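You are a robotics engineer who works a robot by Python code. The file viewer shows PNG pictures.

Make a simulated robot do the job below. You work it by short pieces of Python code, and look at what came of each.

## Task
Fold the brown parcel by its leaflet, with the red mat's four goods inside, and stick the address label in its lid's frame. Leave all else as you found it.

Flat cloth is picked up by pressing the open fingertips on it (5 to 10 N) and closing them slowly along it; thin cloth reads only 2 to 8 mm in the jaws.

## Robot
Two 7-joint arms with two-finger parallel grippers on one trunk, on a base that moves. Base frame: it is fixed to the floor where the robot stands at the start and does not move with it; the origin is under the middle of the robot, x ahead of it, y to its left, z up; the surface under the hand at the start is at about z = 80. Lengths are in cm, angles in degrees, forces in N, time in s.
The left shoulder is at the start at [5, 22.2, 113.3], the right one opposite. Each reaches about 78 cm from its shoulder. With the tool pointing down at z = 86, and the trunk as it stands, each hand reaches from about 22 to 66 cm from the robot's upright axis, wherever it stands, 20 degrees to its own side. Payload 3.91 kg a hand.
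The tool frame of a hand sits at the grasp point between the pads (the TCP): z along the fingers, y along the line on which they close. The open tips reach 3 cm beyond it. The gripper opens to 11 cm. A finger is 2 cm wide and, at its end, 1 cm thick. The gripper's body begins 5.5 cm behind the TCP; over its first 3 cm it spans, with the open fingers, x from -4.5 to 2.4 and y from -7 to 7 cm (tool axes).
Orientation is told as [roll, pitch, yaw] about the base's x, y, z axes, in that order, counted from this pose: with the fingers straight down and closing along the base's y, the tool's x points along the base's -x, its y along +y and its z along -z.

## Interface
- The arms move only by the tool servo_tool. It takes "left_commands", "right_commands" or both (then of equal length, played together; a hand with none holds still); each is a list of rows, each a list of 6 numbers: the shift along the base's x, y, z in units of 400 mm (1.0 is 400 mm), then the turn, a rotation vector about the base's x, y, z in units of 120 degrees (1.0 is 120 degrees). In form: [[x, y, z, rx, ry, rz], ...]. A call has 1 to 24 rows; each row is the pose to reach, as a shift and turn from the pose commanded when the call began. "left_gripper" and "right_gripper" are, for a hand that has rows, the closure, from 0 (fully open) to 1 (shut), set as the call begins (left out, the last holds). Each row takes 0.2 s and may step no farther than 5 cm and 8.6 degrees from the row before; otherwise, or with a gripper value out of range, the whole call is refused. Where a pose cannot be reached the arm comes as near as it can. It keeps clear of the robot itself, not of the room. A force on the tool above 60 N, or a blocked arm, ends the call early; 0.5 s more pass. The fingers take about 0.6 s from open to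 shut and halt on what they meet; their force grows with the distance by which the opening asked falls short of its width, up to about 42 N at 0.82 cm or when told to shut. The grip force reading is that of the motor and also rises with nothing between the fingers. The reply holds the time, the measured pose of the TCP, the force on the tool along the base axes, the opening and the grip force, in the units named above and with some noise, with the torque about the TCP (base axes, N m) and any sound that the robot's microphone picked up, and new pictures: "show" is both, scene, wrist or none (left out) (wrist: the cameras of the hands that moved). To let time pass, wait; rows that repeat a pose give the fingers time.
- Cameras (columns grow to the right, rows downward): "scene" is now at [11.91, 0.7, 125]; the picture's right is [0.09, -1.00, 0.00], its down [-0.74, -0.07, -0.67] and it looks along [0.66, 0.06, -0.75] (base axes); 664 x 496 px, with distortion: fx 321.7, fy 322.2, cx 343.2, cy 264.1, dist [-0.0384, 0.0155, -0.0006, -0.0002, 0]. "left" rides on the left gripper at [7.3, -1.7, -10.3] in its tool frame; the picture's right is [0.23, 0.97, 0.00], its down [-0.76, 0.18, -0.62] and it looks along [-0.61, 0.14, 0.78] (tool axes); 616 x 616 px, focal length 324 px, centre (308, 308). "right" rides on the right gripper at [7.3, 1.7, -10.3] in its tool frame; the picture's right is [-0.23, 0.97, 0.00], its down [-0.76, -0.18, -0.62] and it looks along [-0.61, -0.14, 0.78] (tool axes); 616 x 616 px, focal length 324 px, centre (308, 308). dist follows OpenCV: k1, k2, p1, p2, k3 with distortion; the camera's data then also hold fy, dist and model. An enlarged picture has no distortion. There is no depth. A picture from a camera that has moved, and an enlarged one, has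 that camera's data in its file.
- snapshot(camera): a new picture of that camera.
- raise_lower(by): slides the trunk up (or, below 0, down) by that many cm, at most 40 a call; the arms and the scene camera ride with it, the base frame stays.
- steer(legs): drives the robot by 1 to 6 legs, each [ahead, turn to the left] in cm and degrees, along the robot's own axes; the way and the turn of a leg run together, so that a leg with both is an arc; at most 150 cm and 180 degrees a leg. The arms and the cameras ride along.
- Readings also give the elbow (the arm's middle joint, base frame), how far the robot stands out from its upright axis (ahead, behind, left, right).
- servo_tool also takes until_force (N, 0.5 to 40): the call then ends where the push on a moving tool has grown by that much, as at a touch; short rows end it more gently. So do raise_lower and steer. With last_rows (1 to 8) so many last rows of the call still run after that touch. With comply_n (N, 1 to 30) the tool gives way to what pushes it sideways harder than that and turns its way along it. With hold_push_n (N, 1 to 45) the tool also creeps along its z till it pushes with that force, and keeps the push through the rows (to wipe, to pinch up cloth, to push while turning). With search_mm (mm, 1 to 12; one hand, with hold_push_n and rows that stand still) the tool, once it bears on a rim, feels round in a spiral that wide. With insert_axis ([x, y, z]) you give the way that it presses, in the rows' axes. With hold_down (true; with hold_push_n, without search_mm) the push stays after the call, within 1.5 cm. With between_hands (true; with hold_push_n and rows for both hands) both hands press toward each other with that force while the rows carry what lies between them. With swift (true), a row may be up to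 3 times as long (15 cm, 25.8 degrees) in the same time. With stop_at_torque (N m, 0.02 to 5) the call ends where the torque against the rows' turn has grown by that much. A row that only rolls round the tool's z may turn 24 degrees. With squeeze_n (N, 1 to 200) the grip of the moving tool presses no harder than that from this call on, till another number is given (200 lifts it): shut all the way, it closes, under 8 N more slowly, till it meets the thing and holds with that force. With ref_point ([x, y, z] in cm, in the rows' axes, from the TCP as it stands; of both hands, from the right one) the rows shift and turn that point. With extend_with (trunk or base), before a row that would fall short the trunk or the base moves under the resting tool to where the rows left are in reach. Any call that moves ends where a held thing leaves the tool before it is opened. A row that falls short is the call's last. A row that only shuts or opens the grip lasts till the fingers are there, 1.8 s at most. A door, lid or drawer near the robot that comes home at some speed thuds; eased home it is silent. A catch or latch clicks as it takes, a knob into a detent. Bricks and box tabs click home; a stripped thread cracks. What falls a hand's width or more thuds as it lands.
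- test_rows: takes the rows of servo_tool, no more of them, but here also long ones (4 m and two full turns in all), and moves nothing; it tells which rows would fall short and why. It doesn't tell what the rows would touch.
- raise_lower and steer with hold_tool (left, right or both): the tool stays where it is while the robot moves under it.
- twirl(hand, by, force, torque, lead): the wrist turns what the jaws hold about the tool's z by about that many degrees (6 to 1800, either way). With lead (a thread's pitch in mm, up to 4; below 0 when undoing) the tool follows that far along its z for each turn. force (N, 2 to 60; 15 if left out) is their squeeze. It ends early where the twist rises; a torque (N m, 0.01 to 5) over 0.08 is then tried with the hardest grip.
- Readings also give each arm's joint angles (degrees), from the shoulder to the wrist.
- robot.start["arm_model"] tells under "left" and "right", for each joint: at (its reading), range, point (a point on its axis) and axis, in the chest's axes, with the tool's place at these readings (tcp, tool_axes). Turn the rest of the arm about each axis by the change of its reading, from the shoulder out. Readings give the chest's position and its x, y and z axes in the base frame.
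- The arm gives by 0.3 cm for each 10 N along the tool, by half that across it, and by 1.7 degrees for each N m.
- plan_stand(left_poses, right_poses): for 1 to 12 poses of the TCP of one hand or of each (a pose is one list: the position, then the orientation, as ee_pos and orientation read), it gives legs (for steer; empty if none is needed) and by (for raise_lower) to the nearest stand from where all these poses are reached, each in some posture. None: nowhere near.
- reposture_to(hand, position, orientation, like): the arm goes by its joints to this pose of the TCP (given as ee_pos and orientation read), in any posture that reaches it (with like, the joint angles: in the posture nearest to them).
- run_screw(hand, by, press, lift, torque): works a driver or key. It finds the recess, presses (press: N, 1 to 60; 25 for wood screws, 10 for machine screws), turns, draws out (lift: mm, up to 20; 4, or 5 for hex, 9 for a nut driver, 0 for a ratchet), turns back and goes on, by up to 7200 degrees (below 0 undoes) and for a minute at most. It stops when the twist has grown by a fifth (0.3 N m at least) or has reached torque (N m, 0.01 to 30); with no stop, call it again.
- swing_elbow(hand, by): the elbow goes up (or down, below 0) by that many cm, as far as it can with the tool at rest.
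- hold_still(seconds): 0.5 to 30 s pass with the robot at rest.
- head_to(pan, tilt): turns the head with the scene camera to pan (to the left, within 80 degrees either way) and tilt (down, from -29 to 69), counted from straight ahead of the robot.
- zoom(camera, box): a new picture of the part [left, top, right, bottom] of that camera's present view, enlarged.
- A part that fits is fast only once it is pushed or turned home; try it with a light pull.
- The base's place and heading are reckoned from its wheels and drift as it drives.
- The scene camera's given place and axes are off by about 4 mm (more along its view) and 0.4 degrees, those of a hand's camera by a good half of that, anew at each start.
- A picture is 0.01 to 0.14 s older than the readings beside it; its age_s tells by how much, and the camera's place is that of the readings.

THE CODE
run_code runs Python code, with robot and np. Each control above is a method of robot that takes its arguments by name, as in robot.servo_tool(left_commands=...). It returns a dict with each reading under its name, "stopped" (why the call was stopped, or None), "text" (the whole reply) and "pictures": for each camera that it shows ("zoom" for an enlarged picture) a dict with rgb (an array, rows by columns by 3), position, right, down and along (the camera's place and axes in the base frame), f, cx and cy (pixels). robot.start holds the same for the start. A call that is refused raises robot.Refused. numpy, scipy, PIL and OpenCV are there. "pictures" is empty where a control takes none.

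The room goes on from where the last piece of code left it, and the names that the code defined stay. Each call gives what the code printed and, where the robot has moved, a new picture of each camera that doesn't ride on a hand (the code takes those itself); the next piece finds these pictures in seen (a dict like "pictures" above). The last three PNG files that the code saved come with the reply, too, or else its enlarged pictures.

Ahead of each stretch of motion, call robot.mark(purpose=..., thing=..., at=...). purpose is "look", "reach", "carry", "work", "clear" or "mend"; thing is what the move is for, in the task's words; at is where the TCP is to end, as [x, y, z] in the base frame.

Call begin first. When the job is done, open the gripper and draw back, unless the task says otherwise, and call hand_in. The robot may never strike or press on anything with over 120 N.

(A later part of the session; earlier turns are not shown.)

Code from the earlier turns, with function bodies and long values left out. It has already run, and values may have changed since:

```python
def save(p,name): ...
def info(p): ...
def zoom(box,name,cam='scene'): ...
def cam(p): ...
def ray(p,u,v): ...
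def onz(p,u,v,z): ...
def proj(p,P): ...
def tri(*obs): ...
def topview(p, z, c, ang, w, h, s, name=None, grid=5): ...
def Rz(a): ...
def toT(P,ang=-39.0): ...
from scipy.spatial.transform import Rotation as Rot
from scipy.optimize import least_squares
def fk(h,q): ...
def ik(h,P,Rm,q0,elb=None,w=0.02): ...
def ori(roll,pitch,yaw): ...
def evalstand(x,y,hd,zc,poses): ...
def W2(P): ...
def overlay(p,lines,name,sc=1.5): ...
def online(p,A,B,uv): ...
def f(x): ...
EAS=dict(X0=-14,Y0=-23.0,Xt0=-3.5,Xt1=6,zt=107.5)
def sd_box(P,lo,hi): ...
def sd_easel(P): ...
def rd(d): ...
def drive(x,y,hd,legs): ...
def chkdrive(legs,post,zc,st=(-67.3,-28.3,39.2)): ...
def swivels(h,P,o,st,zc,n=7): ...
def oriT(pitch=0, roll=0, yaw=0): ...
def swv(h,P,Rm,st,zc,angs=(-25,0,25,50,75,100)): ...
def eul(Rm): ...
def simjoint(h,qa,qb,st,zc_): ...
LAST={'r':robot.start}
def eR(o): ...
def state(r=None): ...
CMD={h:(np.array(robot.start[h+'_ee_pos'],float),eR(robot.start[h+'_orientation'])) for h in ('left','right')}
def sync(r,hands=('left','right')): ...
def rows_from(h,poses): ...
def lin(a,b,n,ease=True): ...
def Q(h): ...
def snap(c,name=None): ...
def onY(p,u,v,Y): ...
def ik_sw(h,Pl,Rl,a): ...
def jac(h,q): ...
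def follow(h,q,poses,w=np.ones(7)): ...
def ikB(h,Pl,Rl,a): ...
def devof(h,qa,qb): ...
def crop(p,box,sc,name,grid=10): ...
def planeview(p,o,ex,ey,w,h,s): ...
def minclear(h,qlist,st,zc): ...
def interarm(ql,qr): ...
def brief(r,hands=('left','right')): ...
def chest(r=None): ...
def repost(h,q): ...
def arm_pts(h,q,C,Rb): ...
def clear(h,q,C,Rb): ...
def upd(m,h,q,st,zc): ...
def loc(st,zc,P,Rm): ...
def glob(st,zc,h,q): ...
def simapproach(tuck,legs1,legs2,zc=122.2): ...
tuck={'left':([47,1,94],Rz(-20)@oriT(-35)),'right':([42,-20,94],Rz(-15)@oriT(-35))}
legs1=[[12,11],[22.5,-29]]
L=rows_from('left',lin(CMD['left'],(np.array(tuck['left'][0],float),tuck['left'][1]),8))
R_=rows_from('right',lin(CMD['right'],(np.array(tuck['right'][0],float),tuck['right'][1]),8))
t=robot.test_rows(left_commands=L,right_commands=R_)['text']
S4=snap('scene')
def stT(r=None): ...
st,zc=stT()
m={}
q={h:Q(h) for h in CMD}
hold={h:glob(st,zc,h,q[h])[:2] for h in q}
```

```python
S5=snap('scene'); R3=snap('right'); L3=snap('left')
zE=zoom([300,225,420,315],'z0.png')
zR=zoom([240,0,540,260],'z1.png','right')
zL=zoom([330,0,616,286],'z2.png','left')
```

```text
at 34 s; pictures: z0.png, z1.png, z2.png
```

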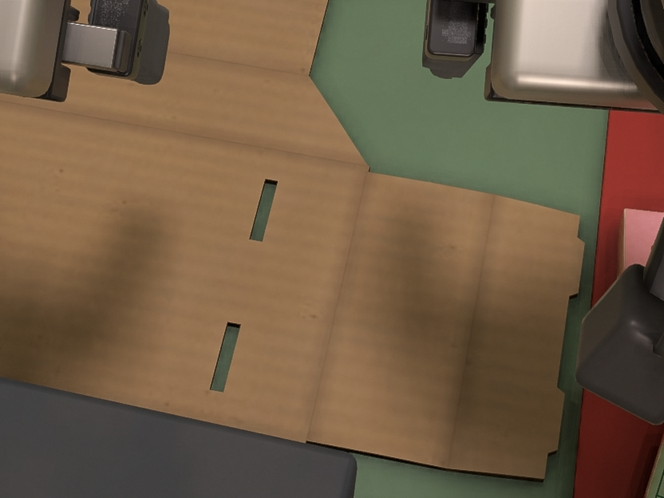

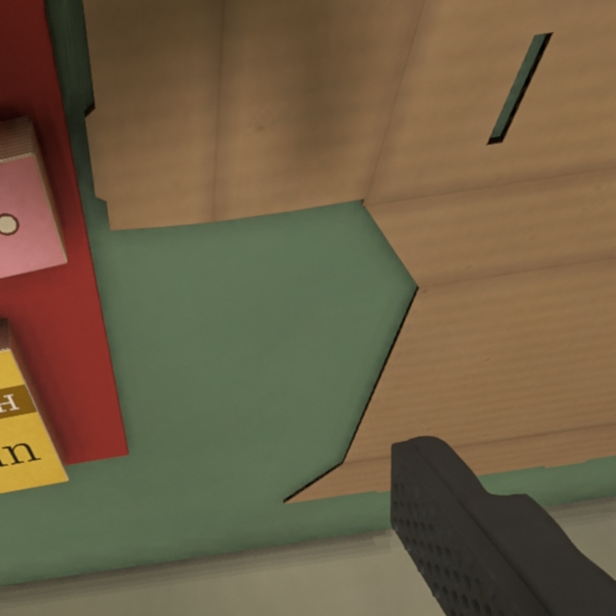

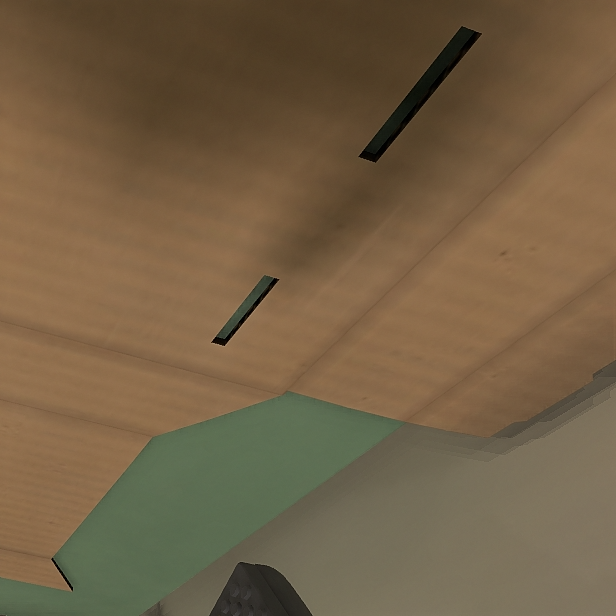

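```python
zL2=zoom([0,0,260,260],'z2.png','left')
zF=zoom([275,165,395,255],'z0.png')
zG=zoom([230,240,350,330],'z1.png')
for n,o_ in dict(FRfar=((zE,369,172),(zR,363,200)),endcr=((zE,494,196),(zR,214,221)),tip=((zE,580,215),(zR,110,230)),s1=((zE,266,180),(zR,501,143)),s2=((zE,277,181),(zR,487,145)),s3=((zE,262,241),(zR,536,34)),lidc=((zE,310,75),(zR,418,287))).items():
    X,e=tri(*o_); print(n,toT(X).round(2),e)
```

```text
FRfar [10.75 -1.18 79.13] [0.39, 0.39]
endcr [10.58 -6.04 79.22] [0.4, 0.4]
tip [ 9.89 -9.34 79.81] [0.4, 0.4]
s1 [ 9.37  2.58 79.32] [0.37, 0.37]
s2 [ 9.41  2.17 79.3 ] [0.35, 0.35]
s3 [ 6.59  2.2  79.23] [0.28, 0.28]
lidc [14.59  1.84 79.51] [0.41, 0.41]
at 34 s; pictures: z2.png, z0.png, z1.png
```

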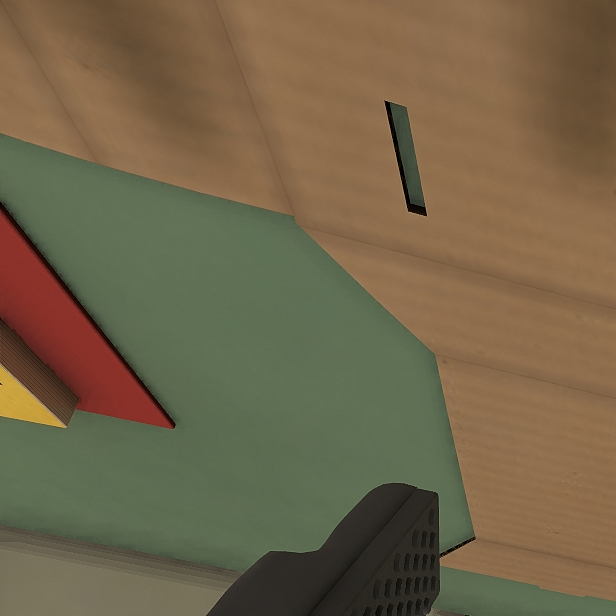

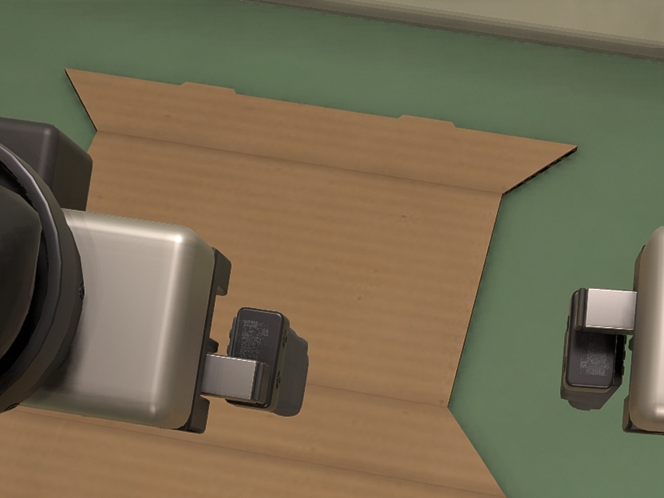

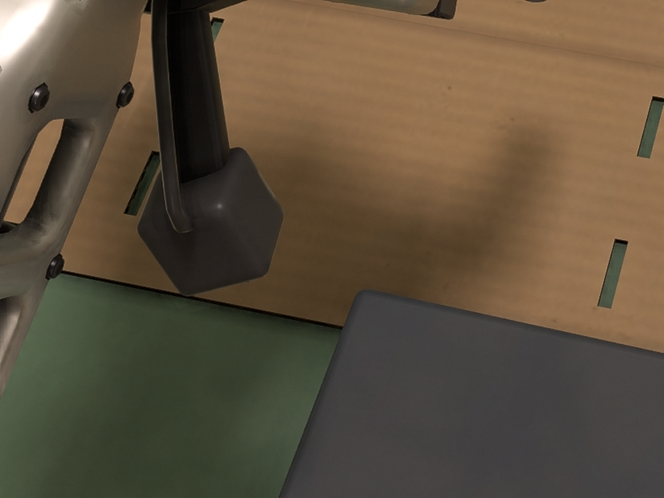

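```python
def corr(p,d):
    C,R=cam(p); q=dict(p); R2_=Rot.from_rotvec(np.radians(d[3:])).as_matrix()@R
    q['position']=C+R.T@d[:3]; q['right'],q['down'],q['along']=R2_; return q
PN=['x0','y0','yaw','z','W','D','a','b','sf','sn','sy','sw','s1','s2','s3','s4','H','Lw','Ld','Fl','Fw','tR1','tR2','tL1','tL2','tB','tLid','tF']
P0=dict(x0=11,y0=11,yaw=-1,z=79.3,W=12.2,D=13.3,a=5,b=3.4,sf=0.05,sn=11.7,sy=8.9,sw=0.45,s1=1.4,s2=4.2,s3=7.6,s4=10.4,H=3.9,Lw=9.2,Ld=12.2,Fl=3.6,Fw=12,tR1=0,tR2=9,tL1=0,tL2=9,tB=0,tLid=0,tF=8)
def feats(g):
    F={}; c=lambda a:np.cos(np.radians(a)); s=lambda a:np.sin(np.radians(a))
    for S,sg in (('R',-1),('L',1)):
        t1=g['t%s1'%S]; t2=t1+g['t%s2'%S]
        e=np.array([g['W']+g['a']*c(t1),g['a']*s(t1)]); t=e+g['b']*np.array([c(t2),s(t2)])
        F['far'+S]=[0,sg*g['W'],0]; F['near'+S]=[-g['sn'],sg*g['W'],0]; F['front'+S]=[-g['D'],sg*g['W'],0]
        F['ecf'+S]=[-g['sf'],sg*e[0],e[1]]; F['ecn'+S]=[-g['sn'],sg*e[0],e[1]]
        F['tipf'+S]=[-g['sf'],sg*t[0],t[1]]; F['tipn'+S]=[-g['sn'],sg*t[0],t[1]]
        for i in (1,2,3,4):
            F['s%di'%i+S]=[-g['s%d'%i],sg*(g['sy']-g['sw']/2),0]; F['s%do'%i+S]=[-g['s%d'%i],sg*(g['sy']+g['sw']/2),0]
        l=g['H']*np.array([c(g['tB']),s(g['tB'])]); t2=g['tB']+g['tLid']; f=l+g['Ld']*np.array([c(t2),s(t2)]); t3=t2+g['tF']; k=f+g['Fl']*np.array([c(t3),s(t3)])
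        F['lid'+S]=[l[0],sg*g['Lw'],l[1]]; F['flc'+S]=[f[0],sg*g['Lw'],f[1]]; F['flap'+S]=[k[0],sg*g['Fw'],k[1]]
    R=Rz(g['yaw']); o=np.array([g['x0'],g['y0'],g['z']])
    return {k:R@np.array(v,float)+o for k,v in F.items()}
OBS=[('s',zE,dict(farR=(369,172),ecfR=(494,196),tipfR=(580,215),tipnR=(545,478),ecnR=(450,466),nearR=(309,441),s1iR=(266,180),s1oR=(277,181),s2oR=(262,241),s2iR=(250,239),s3iR=(228,323),s3oR=(240,324),s4oR=(222,392),s4iR=(210,390),lidR=(310,75))),
('s',zF,dict(flapL=(66,69),flapR=(578,146),flcL=(97,131),flcR=(502,194),lidR=(448,404))),
('s',zG,dict(s3iR=(615,239),s3oR=(628,241),s4oR=(611,308),s4iR=(598,305),s3oL=(151,151),s3iL=(160,153),s4oL=(124,213),s4iL=(135,215))),
('r',zR,dict(farR=(363,200),ecfR=(214,221),tipfR=(110,230),s2oR=(536,34),s2iR=(552,33),s1iR=(501,143),s1oR=(487,145),lidR=(418,287),flcR=(344,462),flapR=(283,501))),
('l',zL,dict(s4iL=(462,26),s4oL=(482,34),s3oL=(375,163),s3iL=(359,155),s2iL=(264,275),s2oL=(280,279),s1oL=(224,346),s1iL=(211,342),farL=(290,391),ecfL=(400,421),tipfL=(497,438),lidL=(152,437),flcL=(52,558),flapL=(73,590))),
('l',zL2,dict(farR=(294,216),ecfR=(98,163),s2oR=(385,100),s2iR=(406,107),s1oR=(409,211),s1iR=(427,216),lidR=(435,352),flcR=(475,538)))]
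SIG={'s':np.array([.25,.25,.4,.3,.3,.3]),'l':np.array([.14,.14,.2,.18,.18,.18]),'r':np.array([.14,.14,.2,.18,.18,.18])}
def unpack(x): return dict(zip(PN,x[:len(PN)])),{c:x[len(PN)+6*i:len(PN)+6*i+6] for i,c in enumerate('slr')}
def res(x):
    g,d=unpack(x); F=feats(g); e=[]
    for c,p,o in OBS:
        pc=corr(p,d[c]); e.append(((proj(pc,W2([F[k] for k in o]))-np.array(list(o.values())))/1.5).ravel())
    for c in d: e.append(d[c]/SIG[c])
    e.append([(g['D']-13.3)/0.3,g['tR1']/2,g['tL1']/2,g['tB']/2,g['tLid']/2,(g['sf']-0.05)/0.1])
    return np.concatenate(e)
x0=np.r_[[P0[k] for k in PN],np.zeros(18)]; s=least_squares(res,x0); G,DC=unpack(s.x)
cov=np.linalg.inv(s.jac.T@s.jac); sd=np.sqrt(np.diag(cov))
print({k:(round(float(G[k]),2),round(float(sd[i]),2)) for i,k in enumerate(PN)}); print({c:DC[c].round(2) for c in DC}); print('rms',np.sqrt(np.mean(s.fun**2)),np.abs(s.fun).max())
F=feats(G); print({k:F[k].round(2).tolist() for k in ('tipfR','tipnR','tipfL','tipnL','frontL','frontR','flapR','flapL','flcR')})
S5c=corr(S5,DC['s']); topview(S5c,79.0,W2([5,5,0])[:2],-39,70,70,14,'t.png')
```

```text
{'x0': (9.53, 0.21), 'y0': (10.39, 0.14), 'yaw': (0.32, 0.14), 'z': (80.54, 0.19), 'W': (12.05, 0.1), 'D': (13.3, 0.3), 'a': (4.61, 0.05), 'b': (3.32, 0.04), 'sf': (0.18, 0.04), 'sn': (11.34, 0.1), 'sy': (8.6, 0.07), 'sw': (0.44, 0.02), 's1': (1.16, 0.03), 's2': (3.93, 0.04), 's3': (7.53, 0.07), 's4': (10.28, 0.08), 'H': (4.13, 0.07), 'Lw': (9.01, 0.07), 'Ld': (11.97, 0.16), 'Fl': (3.87, 0.17), 'Fw': (11.69, 0.1), 'tR1': (1.33, 0.63), 'tR2': (-4.63, 1.32), 'tL1': (0.31, 0.85), 'tL2': (-1.86, 2.08), 'tB': (-1.03, 0.75), 'tLid': (1.03, 0.99), 'tF': (-3.06, 1.91)}
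{'s': array([ 0.22,  0.08, -0.27, -0.2 , -0.26,  0.04]), 'l': array([-0.05,  0.04,  0.4 , -0.01,  0.2 , -0.13]), 'r': array([ 0.08, -0.07, -0.36,  0.01, -0.28,  0.21])}
rms 1.0724082091027485 6.026796028753627
{'tipfR': [9.46, -9.58, 80.45], 'tipnR': [-1.7, -9.64, 80.45], 'tipfL': [9.24, 30.36, 80.47], 'tipnL': [-1.92, 30.3, 80.47], 'frontL': [-3.84, 22.36, 80.54], 'frontR': [-3.7, -1.73, 80.54], 'flapR': [29.56, -1.19, 80.26], 'flapL': [29.43, 22.19, 80.26], 'flcR': [25.68, 1.47, 80.46]}
at 34 s; pictures: t.png
```

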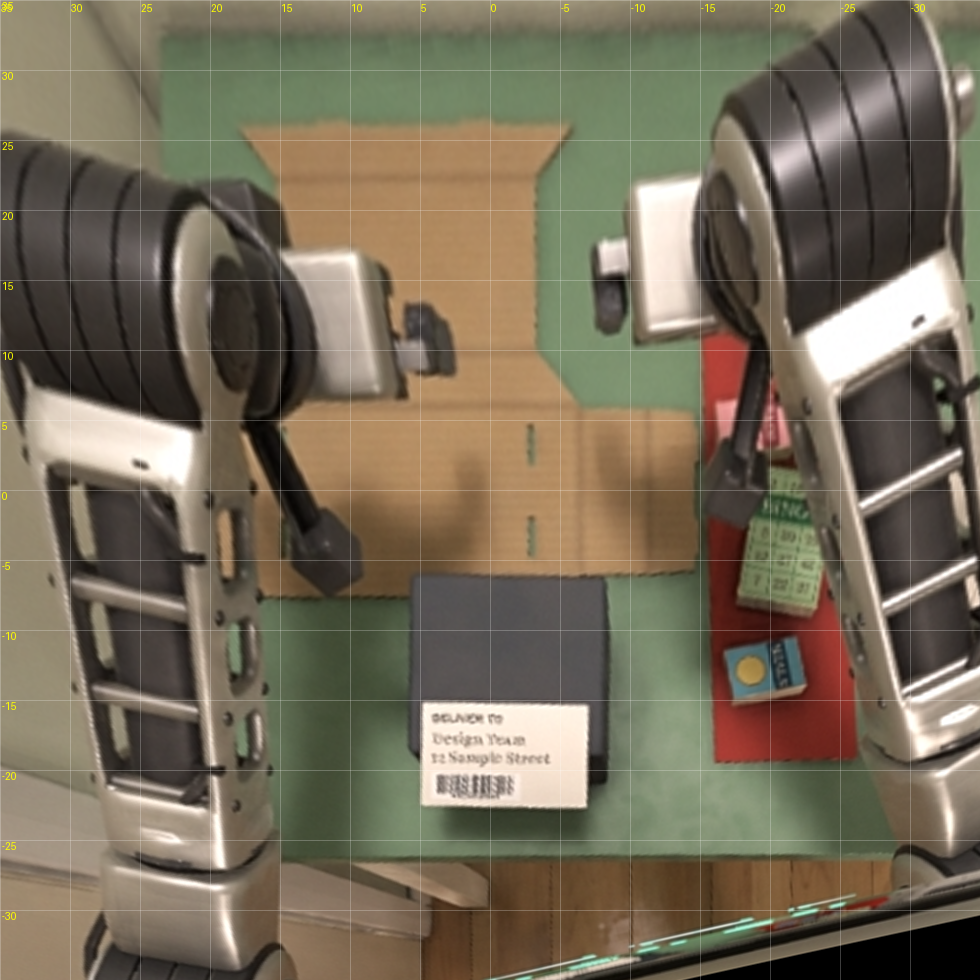

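```python
PN=PN+['tap','tap0'] if 'tap' not in PN else PN; P0.update(tap=0.15,tap0=0.0,z=80.3)
_feats=feats
def feats(g):
    F=_feats(g); ex=Rz(g['yaw'])[:,0]
    for S in 'RL':
        F['tipf'+S]=F['tipf'+S]-ex*g['tap']; F['tipn'+S]=F['tipn'+S]+ex*g['tap']
        F['ecf'+S]=F['ecf'+S]-ex*g['tap0']; F['ecn'+S]=F['ecn'+S]+ex*g['tap0']
    return F
x0=np.r_[[P0[k] for k in PN],np.zeros(18)]; s=least_squares(res,x0); G,DC=unpack(s.x)
cov=np.linalg.pinv(s.jac.T@s.jac); sd=np.sqrt(np.diag(cov))
print({k:(round(float(G[k]),2),round(float(sd[i]),2)) for i,k in enumerate(PN)}); print({c:DC[c].round(2) for c in DC}); print('rms',np.sqrt(np.mean(s.fun**2)),np.abs(s.fun).max())
F=feats(G)
for c,p,o in OBS:
    e=proj(corr(p,DC[c]),W2([F[k] for k in o]))-np.array(list(o.values())); print(c,{k:v.round(0).tolist() for k,v in zip(o,e) if np.abs(v).max()>2})
zoom([355,275,405,315],'z0.png'); zoom([480,140,616,260],'z1.png','left'); zoom([255,30,345,125],'z2.png','right')
```

```text
{'x0': (9.56, 0.21), 'y0': (10.43, 0.14), 'yaw': (0.26, 0.14), 'z': (80.52, 0.19), 'W': (12.06, 0.1), 'D': (13.3, 0.3), 'a': (4.65, 0.05), 'b': (3.24, 0.04), 'sf': (0.05, 0.07), 'sn': (11.51, 0.11), 'sy': (8.61, 0.07), 'sw': (0.44, 0.02), 's1': (1.17, 0.03), 's2': (3.94, 0.04), 's3': (7.55, 0.07), 's4': (10.3, 0.09), 'H': (4.12, 0.07), 'Lw': (9.01, 0.07), 'Ld': (11.96, 0.16), 'Fl': (3.84, 0.17), 'Fw': (11.7, 0.1), 'tR1': (0.15, 0.64), 'tR2': (1.08, 1.48), 'tL1': (-0.45, 0.85), 'tL2': (2.59, 2.23), 'tB': (-1.02, 0.76), 'tLid': (1.05, 0.99), 'tF': (-2.8, 1.93), 'tap': (0.39, 0.06), 'tap0': (0.01, 0.06)}
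{'s': array([ 0.19,  0.07, -0.3 , -0.19, -0.26,  0.02]), 'l': array([-0.07,  0.05,  0.41, -0.01,  0.11, -0.2 ]), 'r': array([ 0.07, -0.09, -0.37, -0.  , -0.26,  0.11])}
rms 0.7426011935352039 4.049603136198091
s {'tipfR': [1.0, 2.0], 'tipnR': [2.0, -2.0], 'ecnR': [-3.0, 2.0]}
s {'lidR': [0.0, 2.0]}
s {'s3iL': [3.0, 0.0]}
r {}
l {'ecfL': [6.0, -0.0], 'tipfL': [-4.0, 0.0]}
l {}
at 34 s; pictures: z0.png, z1.png, z2.png
```

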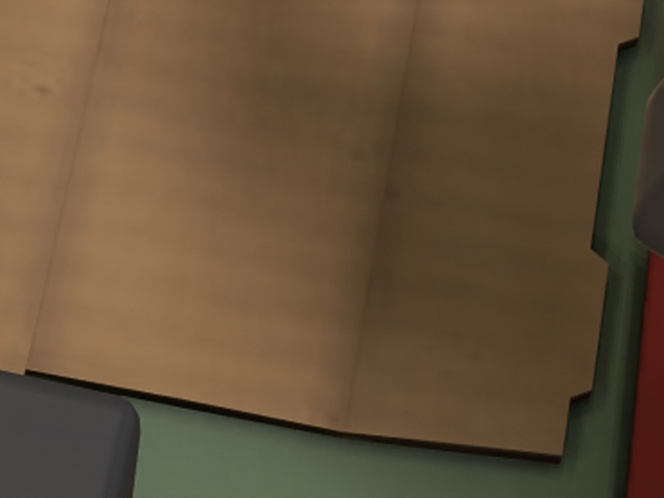

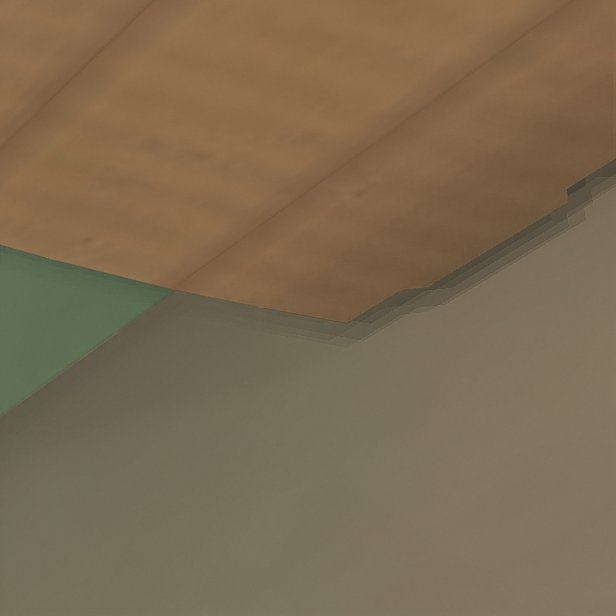

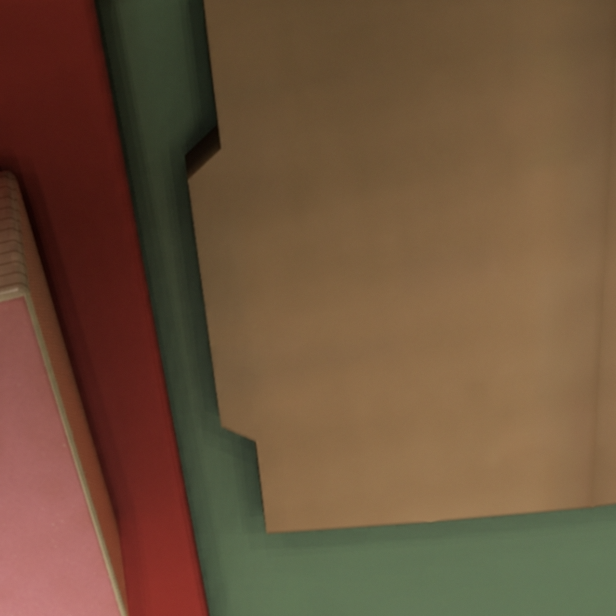

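```python
zH=zoom([375,245,495,335],'z0.png'); zI=zoom([375,305,495,395],'z1.png'); zJ=zoom([245,285,395,400],'z2.png')
```

```text
at 34 s; pictures: z0.png, z1.png, z2.png
```

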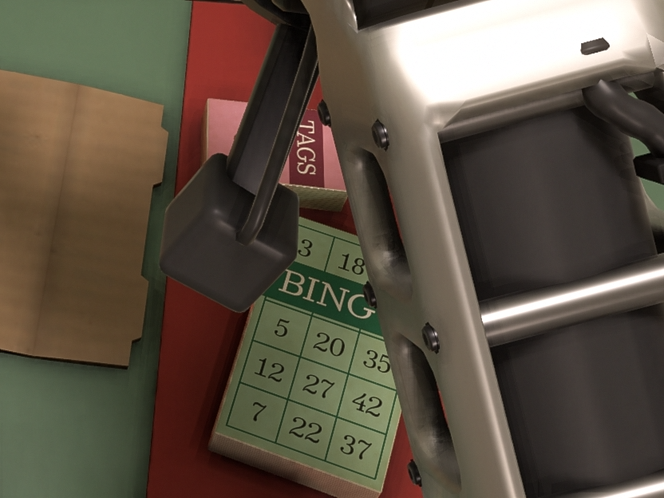

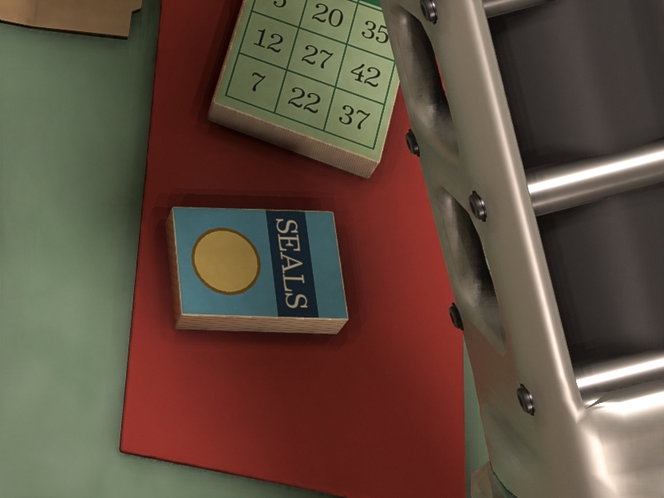

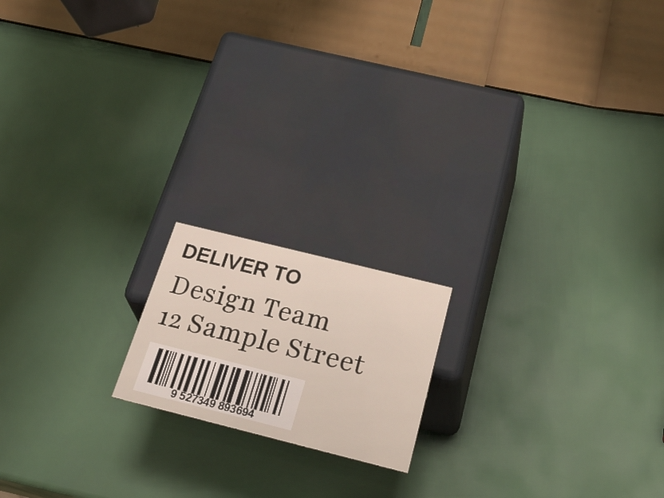

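```python
zK=zoom([40,0,310,270],'z0.png','right'); save(R3,'z1.png'); save(L3,'z2.png')
```

```text
at 34 s; pictures: z0.png, z1.png, z2.png
```

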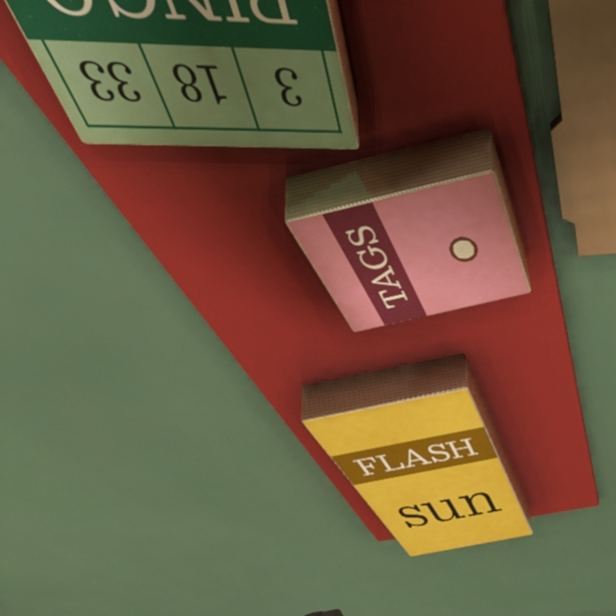

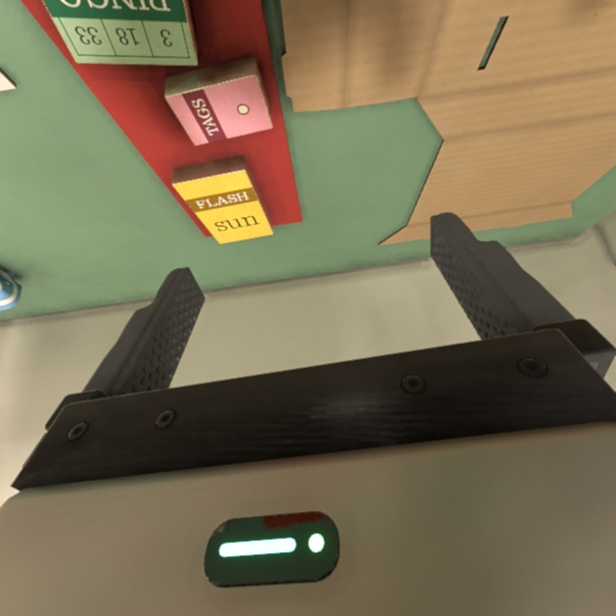

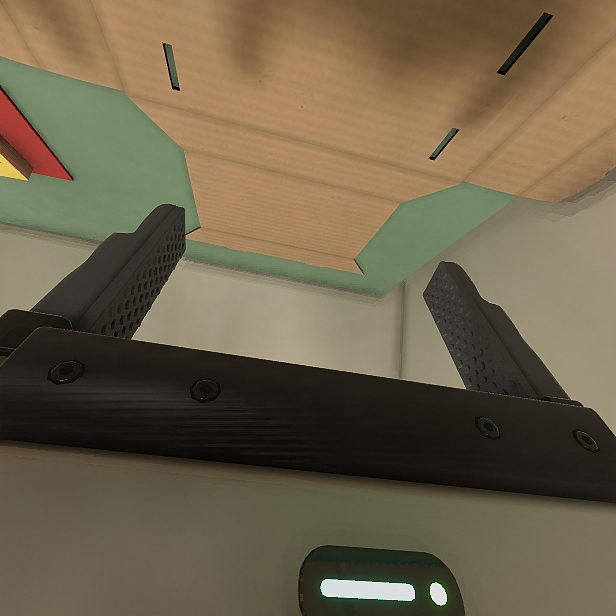

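```python
ZT=80.2
def cs(p,c): return corr(p,DC[c])
def pz(p,c,uv,z): return toT(onz(cs(p,c),*uv,z))
def height(p,c,top,bot,zb):
    B=W2(pz(p,c,bot,zb)); hs=np.arange(0,10,0.02); e=[np.linalg.norm(proj(cs(p,c),B+[0,0,h])-top) for h in hs]; return round(hs[int(np.argmin(e))],2)
zm=80.35
def rect(n,p,c,pts,z):
    P=np.array([pz(p,c,uv,z) for uv in pts]); d=np.roll(P,-1,0)-P
    print(n,'centre',P.mean(0).round(2),'sides',np.linalg.norm(d,axis=1).round(2),'dirs',np.degrees(np.arctan2(d[:,1],d[:,0])).round(1),P[:,:2].round(1).tolist()); return P
print('h FLASH',height(zK,'r',(302,419),(303,386),zm),height(zK,'r',(468,388),(465,354),zm))
print('h TAGS',height(zK,'r',(286,222),(286,177),zm),height(zK,'r',(495,169),(490,130),zm))
print('h BINGO',height(zI,'s',(213,100),(208,119),zm),height(zI,'s',(380,163),(369,179),zm))
print('h SEALS',height(zI,'s',(183,314),(175,330),zm),height(zI,'s',(347,320),(337,335),zm))
print('h block',height(zJ,'s',(462,380),(455,435),ZT))
rect('FLASH',zK,'r',[(302,419),(468,388),(532,535),(412,557)],zm+1.7)
rect('TAGS',zK,'r',[(286,222),(495,169),(529,292),(353,331)],zm+1.6)
rect('SEALS',zI,'s',[(172,207),(333,211),(347,320),(183,314)],zm+1.6)
print('BINGO',[pz(zK,'r',uv,zm+1.6).round(2) for uv in ((83,143),(342,148))],[pz(zI,'s',uv,zm+1.6).round(2) for uv in ((213,100),(380,163))])
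rect('block',zJ,'s',[(227,32),(524,95),(462,380),(125,296)],86.2)
rect('label',zJ,'s',[(176,222),(452,287),(408,473),(112,396)],86.3)
print('mat',pz(zK,'r',(598,503),zm),pz(zI,'s',(121,452),zm),pz(zK,'r',(379,541),zm))
print('table corner far left',pz(L3,'l',(378,293),ZT),pz(S5,'s',(275,159),ZT),'left edge',pz(zL,'l',(400,421),ZT))
for p,c,uvs in ((L3,'l',[(404,290),(399,370)]),(S5,'s',[(255,140),(229,20)]),(R3,'r',[(606,236)])):
    for uv in uvs:
        C,d=ray(cs(p,c),*uv); Ct=toT(C); dt=d@Rz(-39); print(c,[(Ct+dt*(X-Ct[0])/dt[0]).round(1).tolist() for X in (35,37)])
```

```text
h FLASH 1.26 1.3
h TAGS 1.42 1.24
h BINGO 1.36 1.3
h SEALS 1.48 1.34
h block 6.9
FLASH centre [ 16.44 -15.7   82.05] sides [5.23 8.91 5.21 9.  ] dirs [  92.5    3.   -86.4 -176.8] [[12.1, -18.6], [11.9, -13.3], [20.8, -12.9], [21.1, -18.1]]
TAGS centre [  7.4  -13.48  81.95] sides [4.94 3.34 4.88 3.27] dirs [  95.1    3.2  -85.7 -175.9] [[6.0, -16.0], [5.5, -11.1], [8.9, -10.9], [9.2, -15.8]]
SEALS centre [ -8.95 -14.16  81.95] sides [4.93 3.36 4.84 3.3 ] dirs [ -78.7 -169.8  100.6   11.8] [[-7.8, -11.4], [-6.8, -16.3], [-10.1, -16.9], [-11.0, -12.1]]
BINGO [array([  3.73, -19.07,  81.95]), array([  4.6 , -14.17,  81.95])] [array([ -3.95, -12.31,  81.95]), array([ -4.93, -17.6 ,  81.95])]
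block centre [-10.42   2.51  86.2 ] sides [11.91 11.04 12.08 10.94] dirs [-90.7 179.6  88.9  -1.3] [[-4.9, 8.4], [-5.0, -3.5], [-16.0, -3.4], [-15.8, 8.6]]
label centre [-16.09   2.7   86.3 ] sides [10.19  6.36 10.21  6.31] dirs [-90.8 179.3  88.9  -0.9] [[-12.8, 7.7], [-13.0, -2.4], [-19.4, -2.4], [-19.2, 7.8]]
mat [21.78647968 -9.94349812 80.35      ] [-14.90383963 -10.9728299   80.35      ] [ 22.19771957 -19.82530125  80.35      ]
table corner far left [35.39519737 26.88625104 80.2       ] [35.75620964 27.61896023 80.2       ] left edge [ 9.7962387  27.25481655 80.2       ]
l [[35.0, 30.9, 79.0], [37.0, 32.0, 78.2]]
l [[35.0, 30.7, 91.4], [37.0, 31.7, 91.1]]
s [[35.0, 31.7, 85.8], [37.0, 32.8, 84.3]]
s [[35.0, 31.0, 111.2], [37.0, 32.1, 110.5]]
r [[35.0, 30.4, 81.3], [37.0, 32.3, 80.5]]
at 34 s; pictures: none, as the robot has not moved
```

```python
WALL=31.3; BACK=36.0; EAS.update(X0=-14.5,Y0=-23.5,Xt0=-2.3,Xt1=1,zt=107.3)
def clear(h,q,C,Rb,w=11):
    S,r=arm_pts(h,q,C,Rb)
    return dict(wall=(WALL-S[:,1]-r).min(),handle=(sd_box(S,[-43,26.3,99.5],[-28,33,103.5])-r).min(),easel=(sd_easel(S)-r).min(),block=(sd_box(S,[-19.5,-3.7,79],[-5,8.6,87.3])-r).min(),table=(sd_box(S,[-21.7,-120,70],[36,27.5,80.2])-r).min(),back=(BACK-S[:,0]-r).min())
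RT=Rz(-39)
def curT(h): return toT(CMD[h][0]),RT.T@CMD[h][1]
def measT(h,r=None):
    r=r or LAST['r']; return toT(r[h+'_ee_pos']),RT.T@eR(r[h+'_orientation'])
def nrows(a,b,v=3.0,w=6.0,mn=2):
    d=np.linalg.norm(np.asarray(b[0],float)-a[0]); an=np.degrees(Rot.from_matrix(b[1]@a[1].T).magnitude())
    return int(max(mn,np.ceil(d/v),np.ceil(an/w)))
def pad(paths):
    n=max(len(p) for p in paths.values()); return {h:list(p)+[p[-1]]*(n-len(p)) for h,p in paths.items()}
def sim(paths,q=None,st=None,verbose=True):
    st_,zc=stT(); st=st or st_; q=dict(q or {h:Q(h) for h in ('left','right')}); m={}; ia=99; paths=pad(paths); err=0
    for i in range(len(next(iter(paths.values())))):
        for h in paths:
            P,Rm=loc(st,zc,*paths[h][i]); q[h]=follow(h,q[h],[(P,Rm)])[-1]; upd(m,h,q[h],st,zc); err=max(err,np.linalg.norm(fk(h,q[h])[0]-P))
        ia=min(ia,interarm(q['left'],q['right']))
    if verbose: print('sim',{k:v for k,v in rd(m).items() if v<5},'inter',round(ia,1),'err',round(err,2),{h:(q[h].round(0).tolist(),glob(st,zc,h,q[h])[2].round(0).tolist()) for h in paths})
    return q,m,ia
def torows(paths):
    paths=pad(paths); return {h+'_commands':rows_from(h,[(W2(p),RT@R) for p,R in ps]) for h,ps in paths.items()}
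def test(paths): t=robot.test_rows(**torows(paths))['text']; print(t); return t.startswith('every')
def clo(w): return float(np.clip(1-w/11.0,0,1))
def go(paths,wl=None,wr=None,quiet=False,**kw):
    paths=pad(paths); a=torows(paths)
    if wl is not None: a['left_gripper']=clo(wl)
    if wr is not None: a['right_gripper']=clo(wr)
    r=robot.servo_tool(**a,**kw); LAST['r']=r
    free=r['stopped'] is None and not any(k in kw for k in ('hold_push_n','comply_n','search_mm')) and 'out of reach' not in r['text']
    for h in paths:
        if free: CMD[h]=(W2(paths[h][-1][0]),RT@paths[h][-1][1])
        else: sync(r,(h,))
    if not quiet: brief(r,tuple(paths))
    return r
def to(h,P,Rm=None,n=None,**k):
    a=curT(h); b=(np.array(P,float),a[1] if Rm is None else Rm); return lin(a,b,n or nrows(a,b,**k))
pl={'left':to('left',[3.5,17,86],oriT(0),n=9),'right':to('right',[3.8,-7.9,86.5],oriT(0),n=9)}
sim(pl); test(pl)
pl2={'left':pl['left']+lin(pl['left'][-1],([3.5,17,83.5],oriT(0)),2),'right':pl['right']+lin(pl['right'][-1],([3.8,-7.9,83.3],oriT(0)),2)+lin(([3.8,-7.9,83.3],oriT(0)),([3.8,-4.5,84.5],oriT(0,-25)),5)}
sim(pl2); test(pl2)
```

```text
sim {'lhandle': 1.4} inter 6.5 err 0.0 {'left': ([31.0, 2.0, -18.0, 80.0, 11.0, -108.0, 5.0], [-24.0, 19.0, 98.0]), 'right': ([20.0, -13.0, -10.0, 92.0, -9.0, -114.0, 23.0], [-21.0, -19.0, 96.0])}
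every row is in reach
sim {'lhandle': 1.4, 'rblock': 4.0} inter 2.5 err 0.0 {'left': ([30.0, 2.0, -18.0, 76.0, 11.0, -104.0, 5.0], [-25.0, 19.0, 97.0]), 'right': ([29.0, -20.0, -19.0, 66.0, -29.0, -114.0, 32.0], [-19.0, -14.0, 99.0])}
every row is in reach
at 34 s; pictures: scene
```

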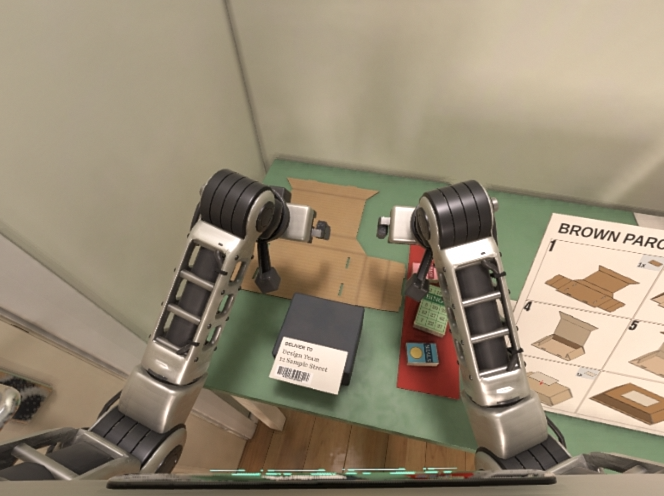

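```python
pl={'left':to('left',[3.5,16,86],oriT(-8),n=9),'right':to('right',[3.8,-7.9,86],oriT(-5),n=9)}
sim(pl)
robot.mark(purpose='reach',thing='brown parcel, right end panel',at=list(W2([3.8,-7.9,86])))
if test(pl):
    r=go(pl,wl=5,wr=4.4)
    R4=snap('right','r.png'); L4=snap('left','l.png')
```

```text
sim {'lhandle': 1.3} inter 6.5 err 0.0 {'left': ([26.0, 3.0, -19.0, 87.0, 10.0, -103.0, 7.0], [-27.0, 19.0, 96.0]), 'right': ([17.0, -12.0, -12.0, 95.0, -11.0, -109.0, 24.0], [-22.0, -20.0, 95.0])}
every row is in reach
left T [ 3.43 16.16 85.95] o [-0.3, -7.9, -38.9] F [-0.3 -0.4  0.4] w 4.99 g 0.0 q [26.0, 3.0, -19.0, 87.0, 10.0, -103.0, 7.0] elb [-27.  19.  96.]
right T [ 3.75 -7.92 86.08] o [0.3, -5.0, -39.0] F [-0.1 -0.1  0.3] w 4.36 g 0.0 q [18.0, -7.0, -16.0, 96.0, -4.0, -110.0, 29.0] elb [-21. -22.  95.]
stopped None t 35.9 []
at 36 s; pictures: scene, r.png, l.png
```

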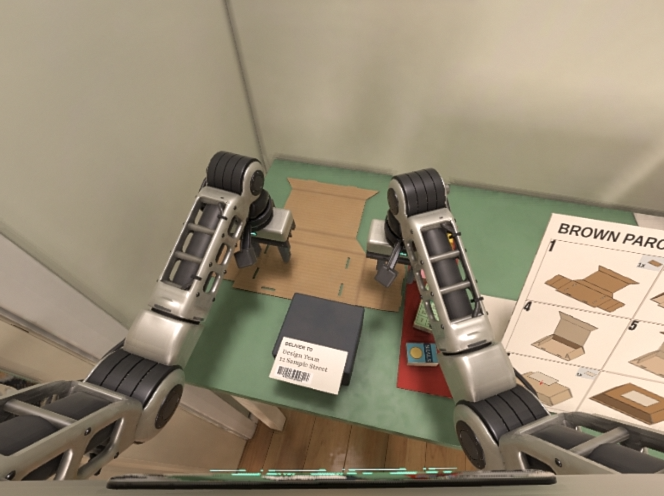

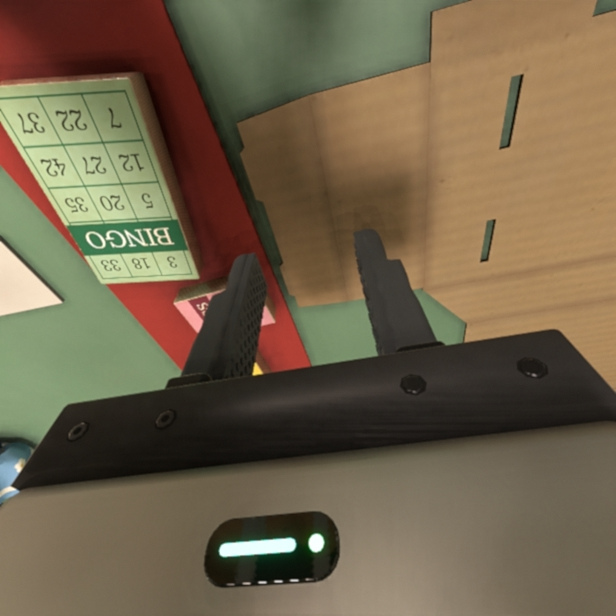

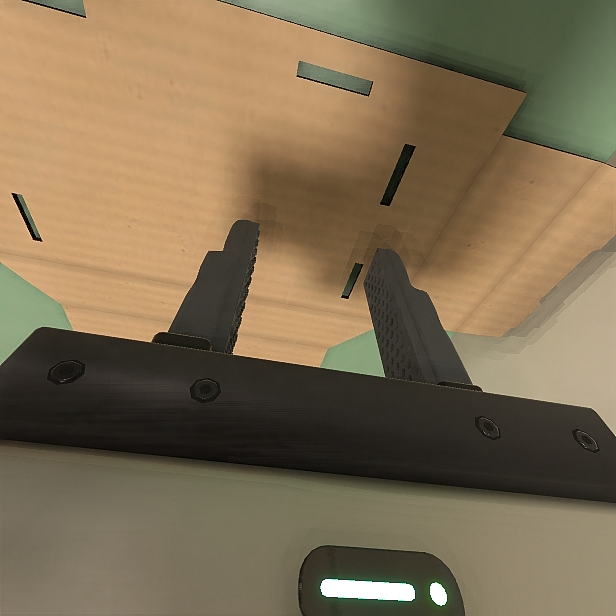

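```python
zR2=zoom([220,0,540,320],'z0.png','right'); zL3=zoom([280,40,560,320],'z1.png','left'); zT=zoom([215,200,315,300],'z2.png','right')
```

```text
at 36 s; pictures: z0.png, z1.png, z2.png
```

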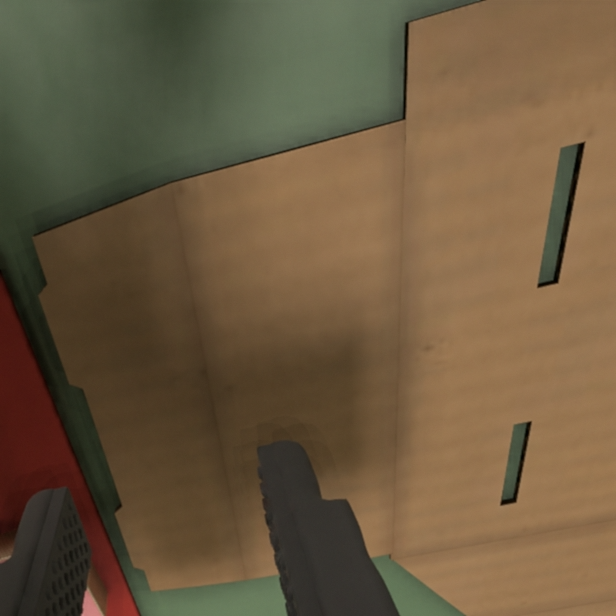

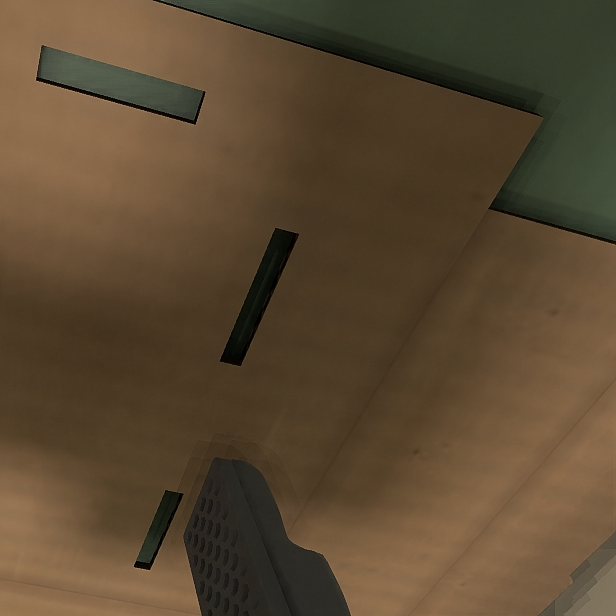

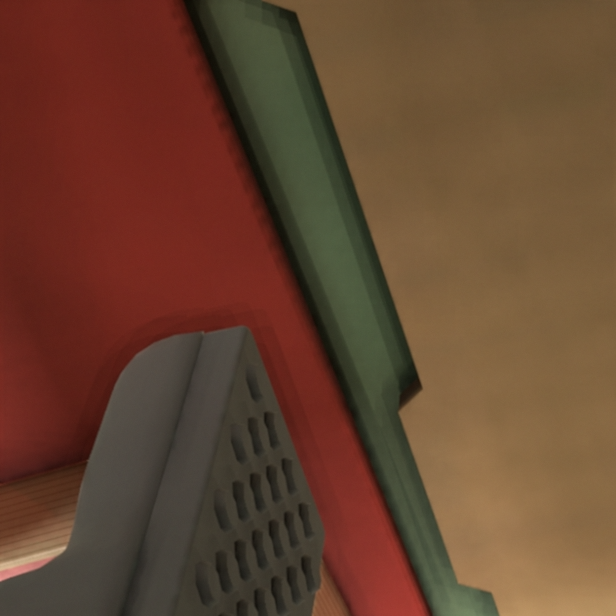

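```python
for k,v in dict(f1=11.7,f2=12.3,fy1=3.6,fy2=6.4,tab=0.3,t1=1.1,t2=4.0,t3=7.5,t4=10.4,tc=0.15,ph=0.95,pz=3.0,pw=0.0).items():
    if k not in PN: PN.append(k); G[k]=v
_feats2=feats
def feats(g):
    F=_feats2(g); R=Rz(g['yaw']); o=np.array([g['x0'],g['y0'],g['z']]); E={}
    for S,sg in (('R',-1),('L',1)):
        for a in (1,2):
            for b in (1,2): E['fs%d%d'%(a,b)+S]=[-g['f%d'%a],sg*g['fy%d'%b],0]
        y=g['W']+g['a']+g['b']
        for i in (1,2,3,4):
            E['tr%d'%i+S]=[-g['t%d'%i],sg*y,0]; E['tt%d'%i+S]=[-g['t%d'%i]+(-1 if i%2 else 1)*g['tc'],sg*(y+g['tab']),0]
    F.update({k:R@np.array(v,float)+o for k,v in E.items()}); return F
OBS+= [('r',zR2,dict(frontR=(409,22),nearR=(405,119),ecnR=(172,183),tipnR=(34,237),s4oR=(560,148),s4iR=(585,142),s3oR=(537,288),s3iR=(558,285),s2oR=(515,424),s2iR=(532,421),s1oR=(500,505),s1iR=(516,503),farR=(391,555),tipfR=(151,591),tr4R=(46,286),tt4R=(38,295),tt3R=(70,385),tr3R=(83,389),tr2R=(121,505),tt2R=(114,514),tt1R=(134,567),tr1R=(145,570))),
('l',zL3,dict(frontL=(543,117),nearL=(490,208),s4iL=(275,228),s4oL=(299,233),s3oL=(241,367),s3iL=(220,362),s2iL=(166,490),s2oL=(183,493),s1oL=(149,570),s1iL=(134,567),fs21L=(42,45),fs22L=(205,91),fs12L=(196,125),fs11L=(36,80)))]
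OBS[4][2].pop('ecfL',None); OBS[4][2].pop('tipfL',None)
def toolpose(p,c):
    # tool pose from the nominal camera pose of the picture
    C,R=cam(p); sg=-1 if c=='l' else 1
    Rt=np.array([[-0.2290*sg,0.9734,0],[-0.7613,-0.1791*sg,-0.6231],[-0.6066,-0.1427*sg,0.7821]]); U,_,V=np.linalg.svd(R.T@Rt); Rm=U@V
    return C-Rm@np.array([7.25,1.7*sg,-10.26]),Rm
for p,c,h in ((R4,'r','right'),(L4,'l','left')):
    P,Rm=np.array(LAST['r'][h+'_ee_pos']),eR(LAST['r'][h+'_orientation']); C,R=cam(p); print(c,(Rm.T@(C-P)).round(3),(R@Rm).round(4).tolist())
FOBS=[('r',zT,4.36,[((1,-1),(247,327)),((-1,-1),(324,538))]),('r',zR2,4.36,[((1,1),(258,448)),((1,-1),(67,487))]),('l',zL3,4.99,[((1,1),(214,459)),((-1,1),(183,538))]),('r',zR,11.0,[((1,1),(391,445)),((-1,1),(391,526))]),('l',zL2,11.02,[((1,-1),(438,493)),((-1,-1),(440,588))])]
for c,p,w,o in FOBS:
    P,Rm=toolpose(p,c); print(c,[(proj(cs(p,c),P+Rm@[a*1.0,b*w/2,3])-uv).round(1).tolist() for (a,b),uv in o],round(p['f']))
```

```text
r [  7.169   1.738 -10.325] [[-0.2285, 0.9735, 0.0026], [-0.7626, -0.1773, -0.6221], [-0.6052, -0.1441, 0.7829]]
l [  7.194  -1.766 -10.166] [[0.2261, 0.9741, 0.0003], [-0.7618, 0.177, -0.623], [-0.607, 0.1406, 0.7821]]
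r [[-2.6, -22.6], [-0.0, -20.1]] 1994
r [[-12.5, -5.9], [-0.3, -6.9]] 623
l [[-16.5, -8.9], [-16.7, -7.2]] 712
r [[-14.1, -6.6], [-13.4, -5.6]] 665
l [[-1.9, -7.9], [-3.1, -1.4]] 767
at 36 s; pictures: none, as the robot has not moved
```

```python
def res(x):
    g,d=unpack(x); F=feats(g); e=[]
    nz=x[len(PN)+18:].reshape(-1,6)
    for (c,p,o),k in zip(OBS,GRP):
        pc=corr(corr(p,d[c]),nz[k]); e.append(((proj(pc,W2([F[k] for k in o]))-np.array(list(o.values())))/1.5).ravel())
    for c,p,w,o in FOBS:
        P,Rm=toolpose(p,c); pc=corr(p,d[c])
        for (a,b),uv in o: e.append((proj(pc,P+Rm@[a*g['ph'],b*(w/2+g['pw']),g['pz']])-uv)/(p['f']/200))
    for c in d: e.append(d[c]/SIG[c])
    e.append((nz/np.array([.05,.05,.05,.08,.08,.08])).ravel())
    e.append([g['tR1']/.3,g['tL1']/.3,g['tB']/.3,g['tLid']/.3,g['tR2']/1,g['tL2']/1,g['tF']/1,(g['sf']-0.05)/0.1,(g['ph']-1)/0.1,(g['pz']-3)/0.05,g['pw']/0.05,g['tap0']/0.03])
    if ZTOUCH: e.append([(g['z']-ZTOUCH)/0.03])
    return np.concatenate(e)
GRP=[0,0,0,1,2,2,3,4]; ZTOUCH=None
def fit():
    global G,DC,F
    x0=np.r_[[G[k] for k in PN],np.concatenate([DC[c] for c in 'slr']),np.zeros(6*(max(GRP)+1))]; s=least_squares(res,x0); G,DC=unpack(s.x)
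    sd=np.sqrt(np.diag(np.linalg.pinv(s.jac.T@s.jac)))
    print({k:(round(float(G[k]),2),round(float(sd[i]),2)) for i,k in enumerate(PN)}); print({c:DC[c].round(2) for c in DC}); print('rms',np.sqrt(np.mean(s.fun**2)),np.abs(s.fun).max()); F=feats(G)
fit()
print({k:F[k].round(2).tolist() for k in ('tr2R','tr3R','ecnR','ecfR','frontL','frontR')})
print('mat edge',[pz(zT,'r',uv,G['z']-0.2).round(2) for uv in ((185,0),(420,612))],'blank edge',[pz(zT,'r',uv,G['z']).round(2) for uv in ((297,12),(422,388))])
```

```text
{'x0': (9.64, 0.09), 'y0': (10.31, 0.05), 'yaw': (0.01, 0.11), 'z': (80.4, 0.09), 'W': (12.02, 0.04), 'D': (12.95, 0.06), 'a': (4.72, 0.03), 'b': (3.19, 0.03), 'sf': (0.04, 0.04), 'sn': (11.5, 0.05), 'sy': (8.62, 0.03), 'sw': (0.45, 0.01), 's1': (1.16, 0.03), 's2': (3.94, 0.03), 's3': (7.53, 0.04), 's4': (10.3, 0.05), 'H': (4.05, 0.05), 'Lw': (9.0, 0.04), 'Ld': (11.97, 0.1), 'Fl': (3.67, 0.1), 'Fw': (11.66, 0.06), 'tR1': (0.11, 0.26), 'tR2': (0.32, 0.7), 'tL1': (0.0, 0.3), 'tL2': (0.0, 1.0), 'tB': (-0.16, 0.23), 'tLid': (-0.04, 0.26), 'tF': (-0.49, 0.88), 'tap': (0.31, 0.03), 'tap0': (0.02, 0.02), 'f1': (11.54, 0.06), 'f2': (12.03, 0.06), 'fy1': (3.58, 0.03), 'fy2': (6.37, 0.03), 'tab': (0.31, 0.03), 't1': (1.27, 0.06), 't2': (3.88, 0.06), 't3': (7.62, 0.05), 't4': (10.21, 0.06), 'tc': (0.18, 0.03), 'ph': (0.96, 0.03), 'pz': (2.96, 0.05), 'pw': (0.09, 0.03)}
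{'s': array([ 0.27,  0.04, -0.18, -0.12, -0.26, -0.18]), 'l': array([-0.23, -0.03,  0.5 , -0.13,  0.24, -0.32]), 'r': array([-0.06, -0.23, -0.18,  0.  , -0.32,  0.18])}
rms 0.6144137722809097 2.481056586906556
{'tr2R': [5.76, -9.62, 80.4], 'tr3R': [2.02, -9.62, 80.4], 'ecnR': [-1.84, -6.43, 80.41], 'ecfR': [9.58, -6.42, 80.41], 'frontL': [-3.31, 22.33, 80.4], 'frontR': [-3.31, -1.71, 80.4]}
mat edge [array([  1.78, -10.52,  80.2 ]), array([  8.63, -10.48,  80.2 ])] blank edge [array([ 2.  , -9.62, 80.4 ]), array([ 5.77, -9.65, 80.4 ])]
at 36 s; pictures: none, as the robot has not moved
```

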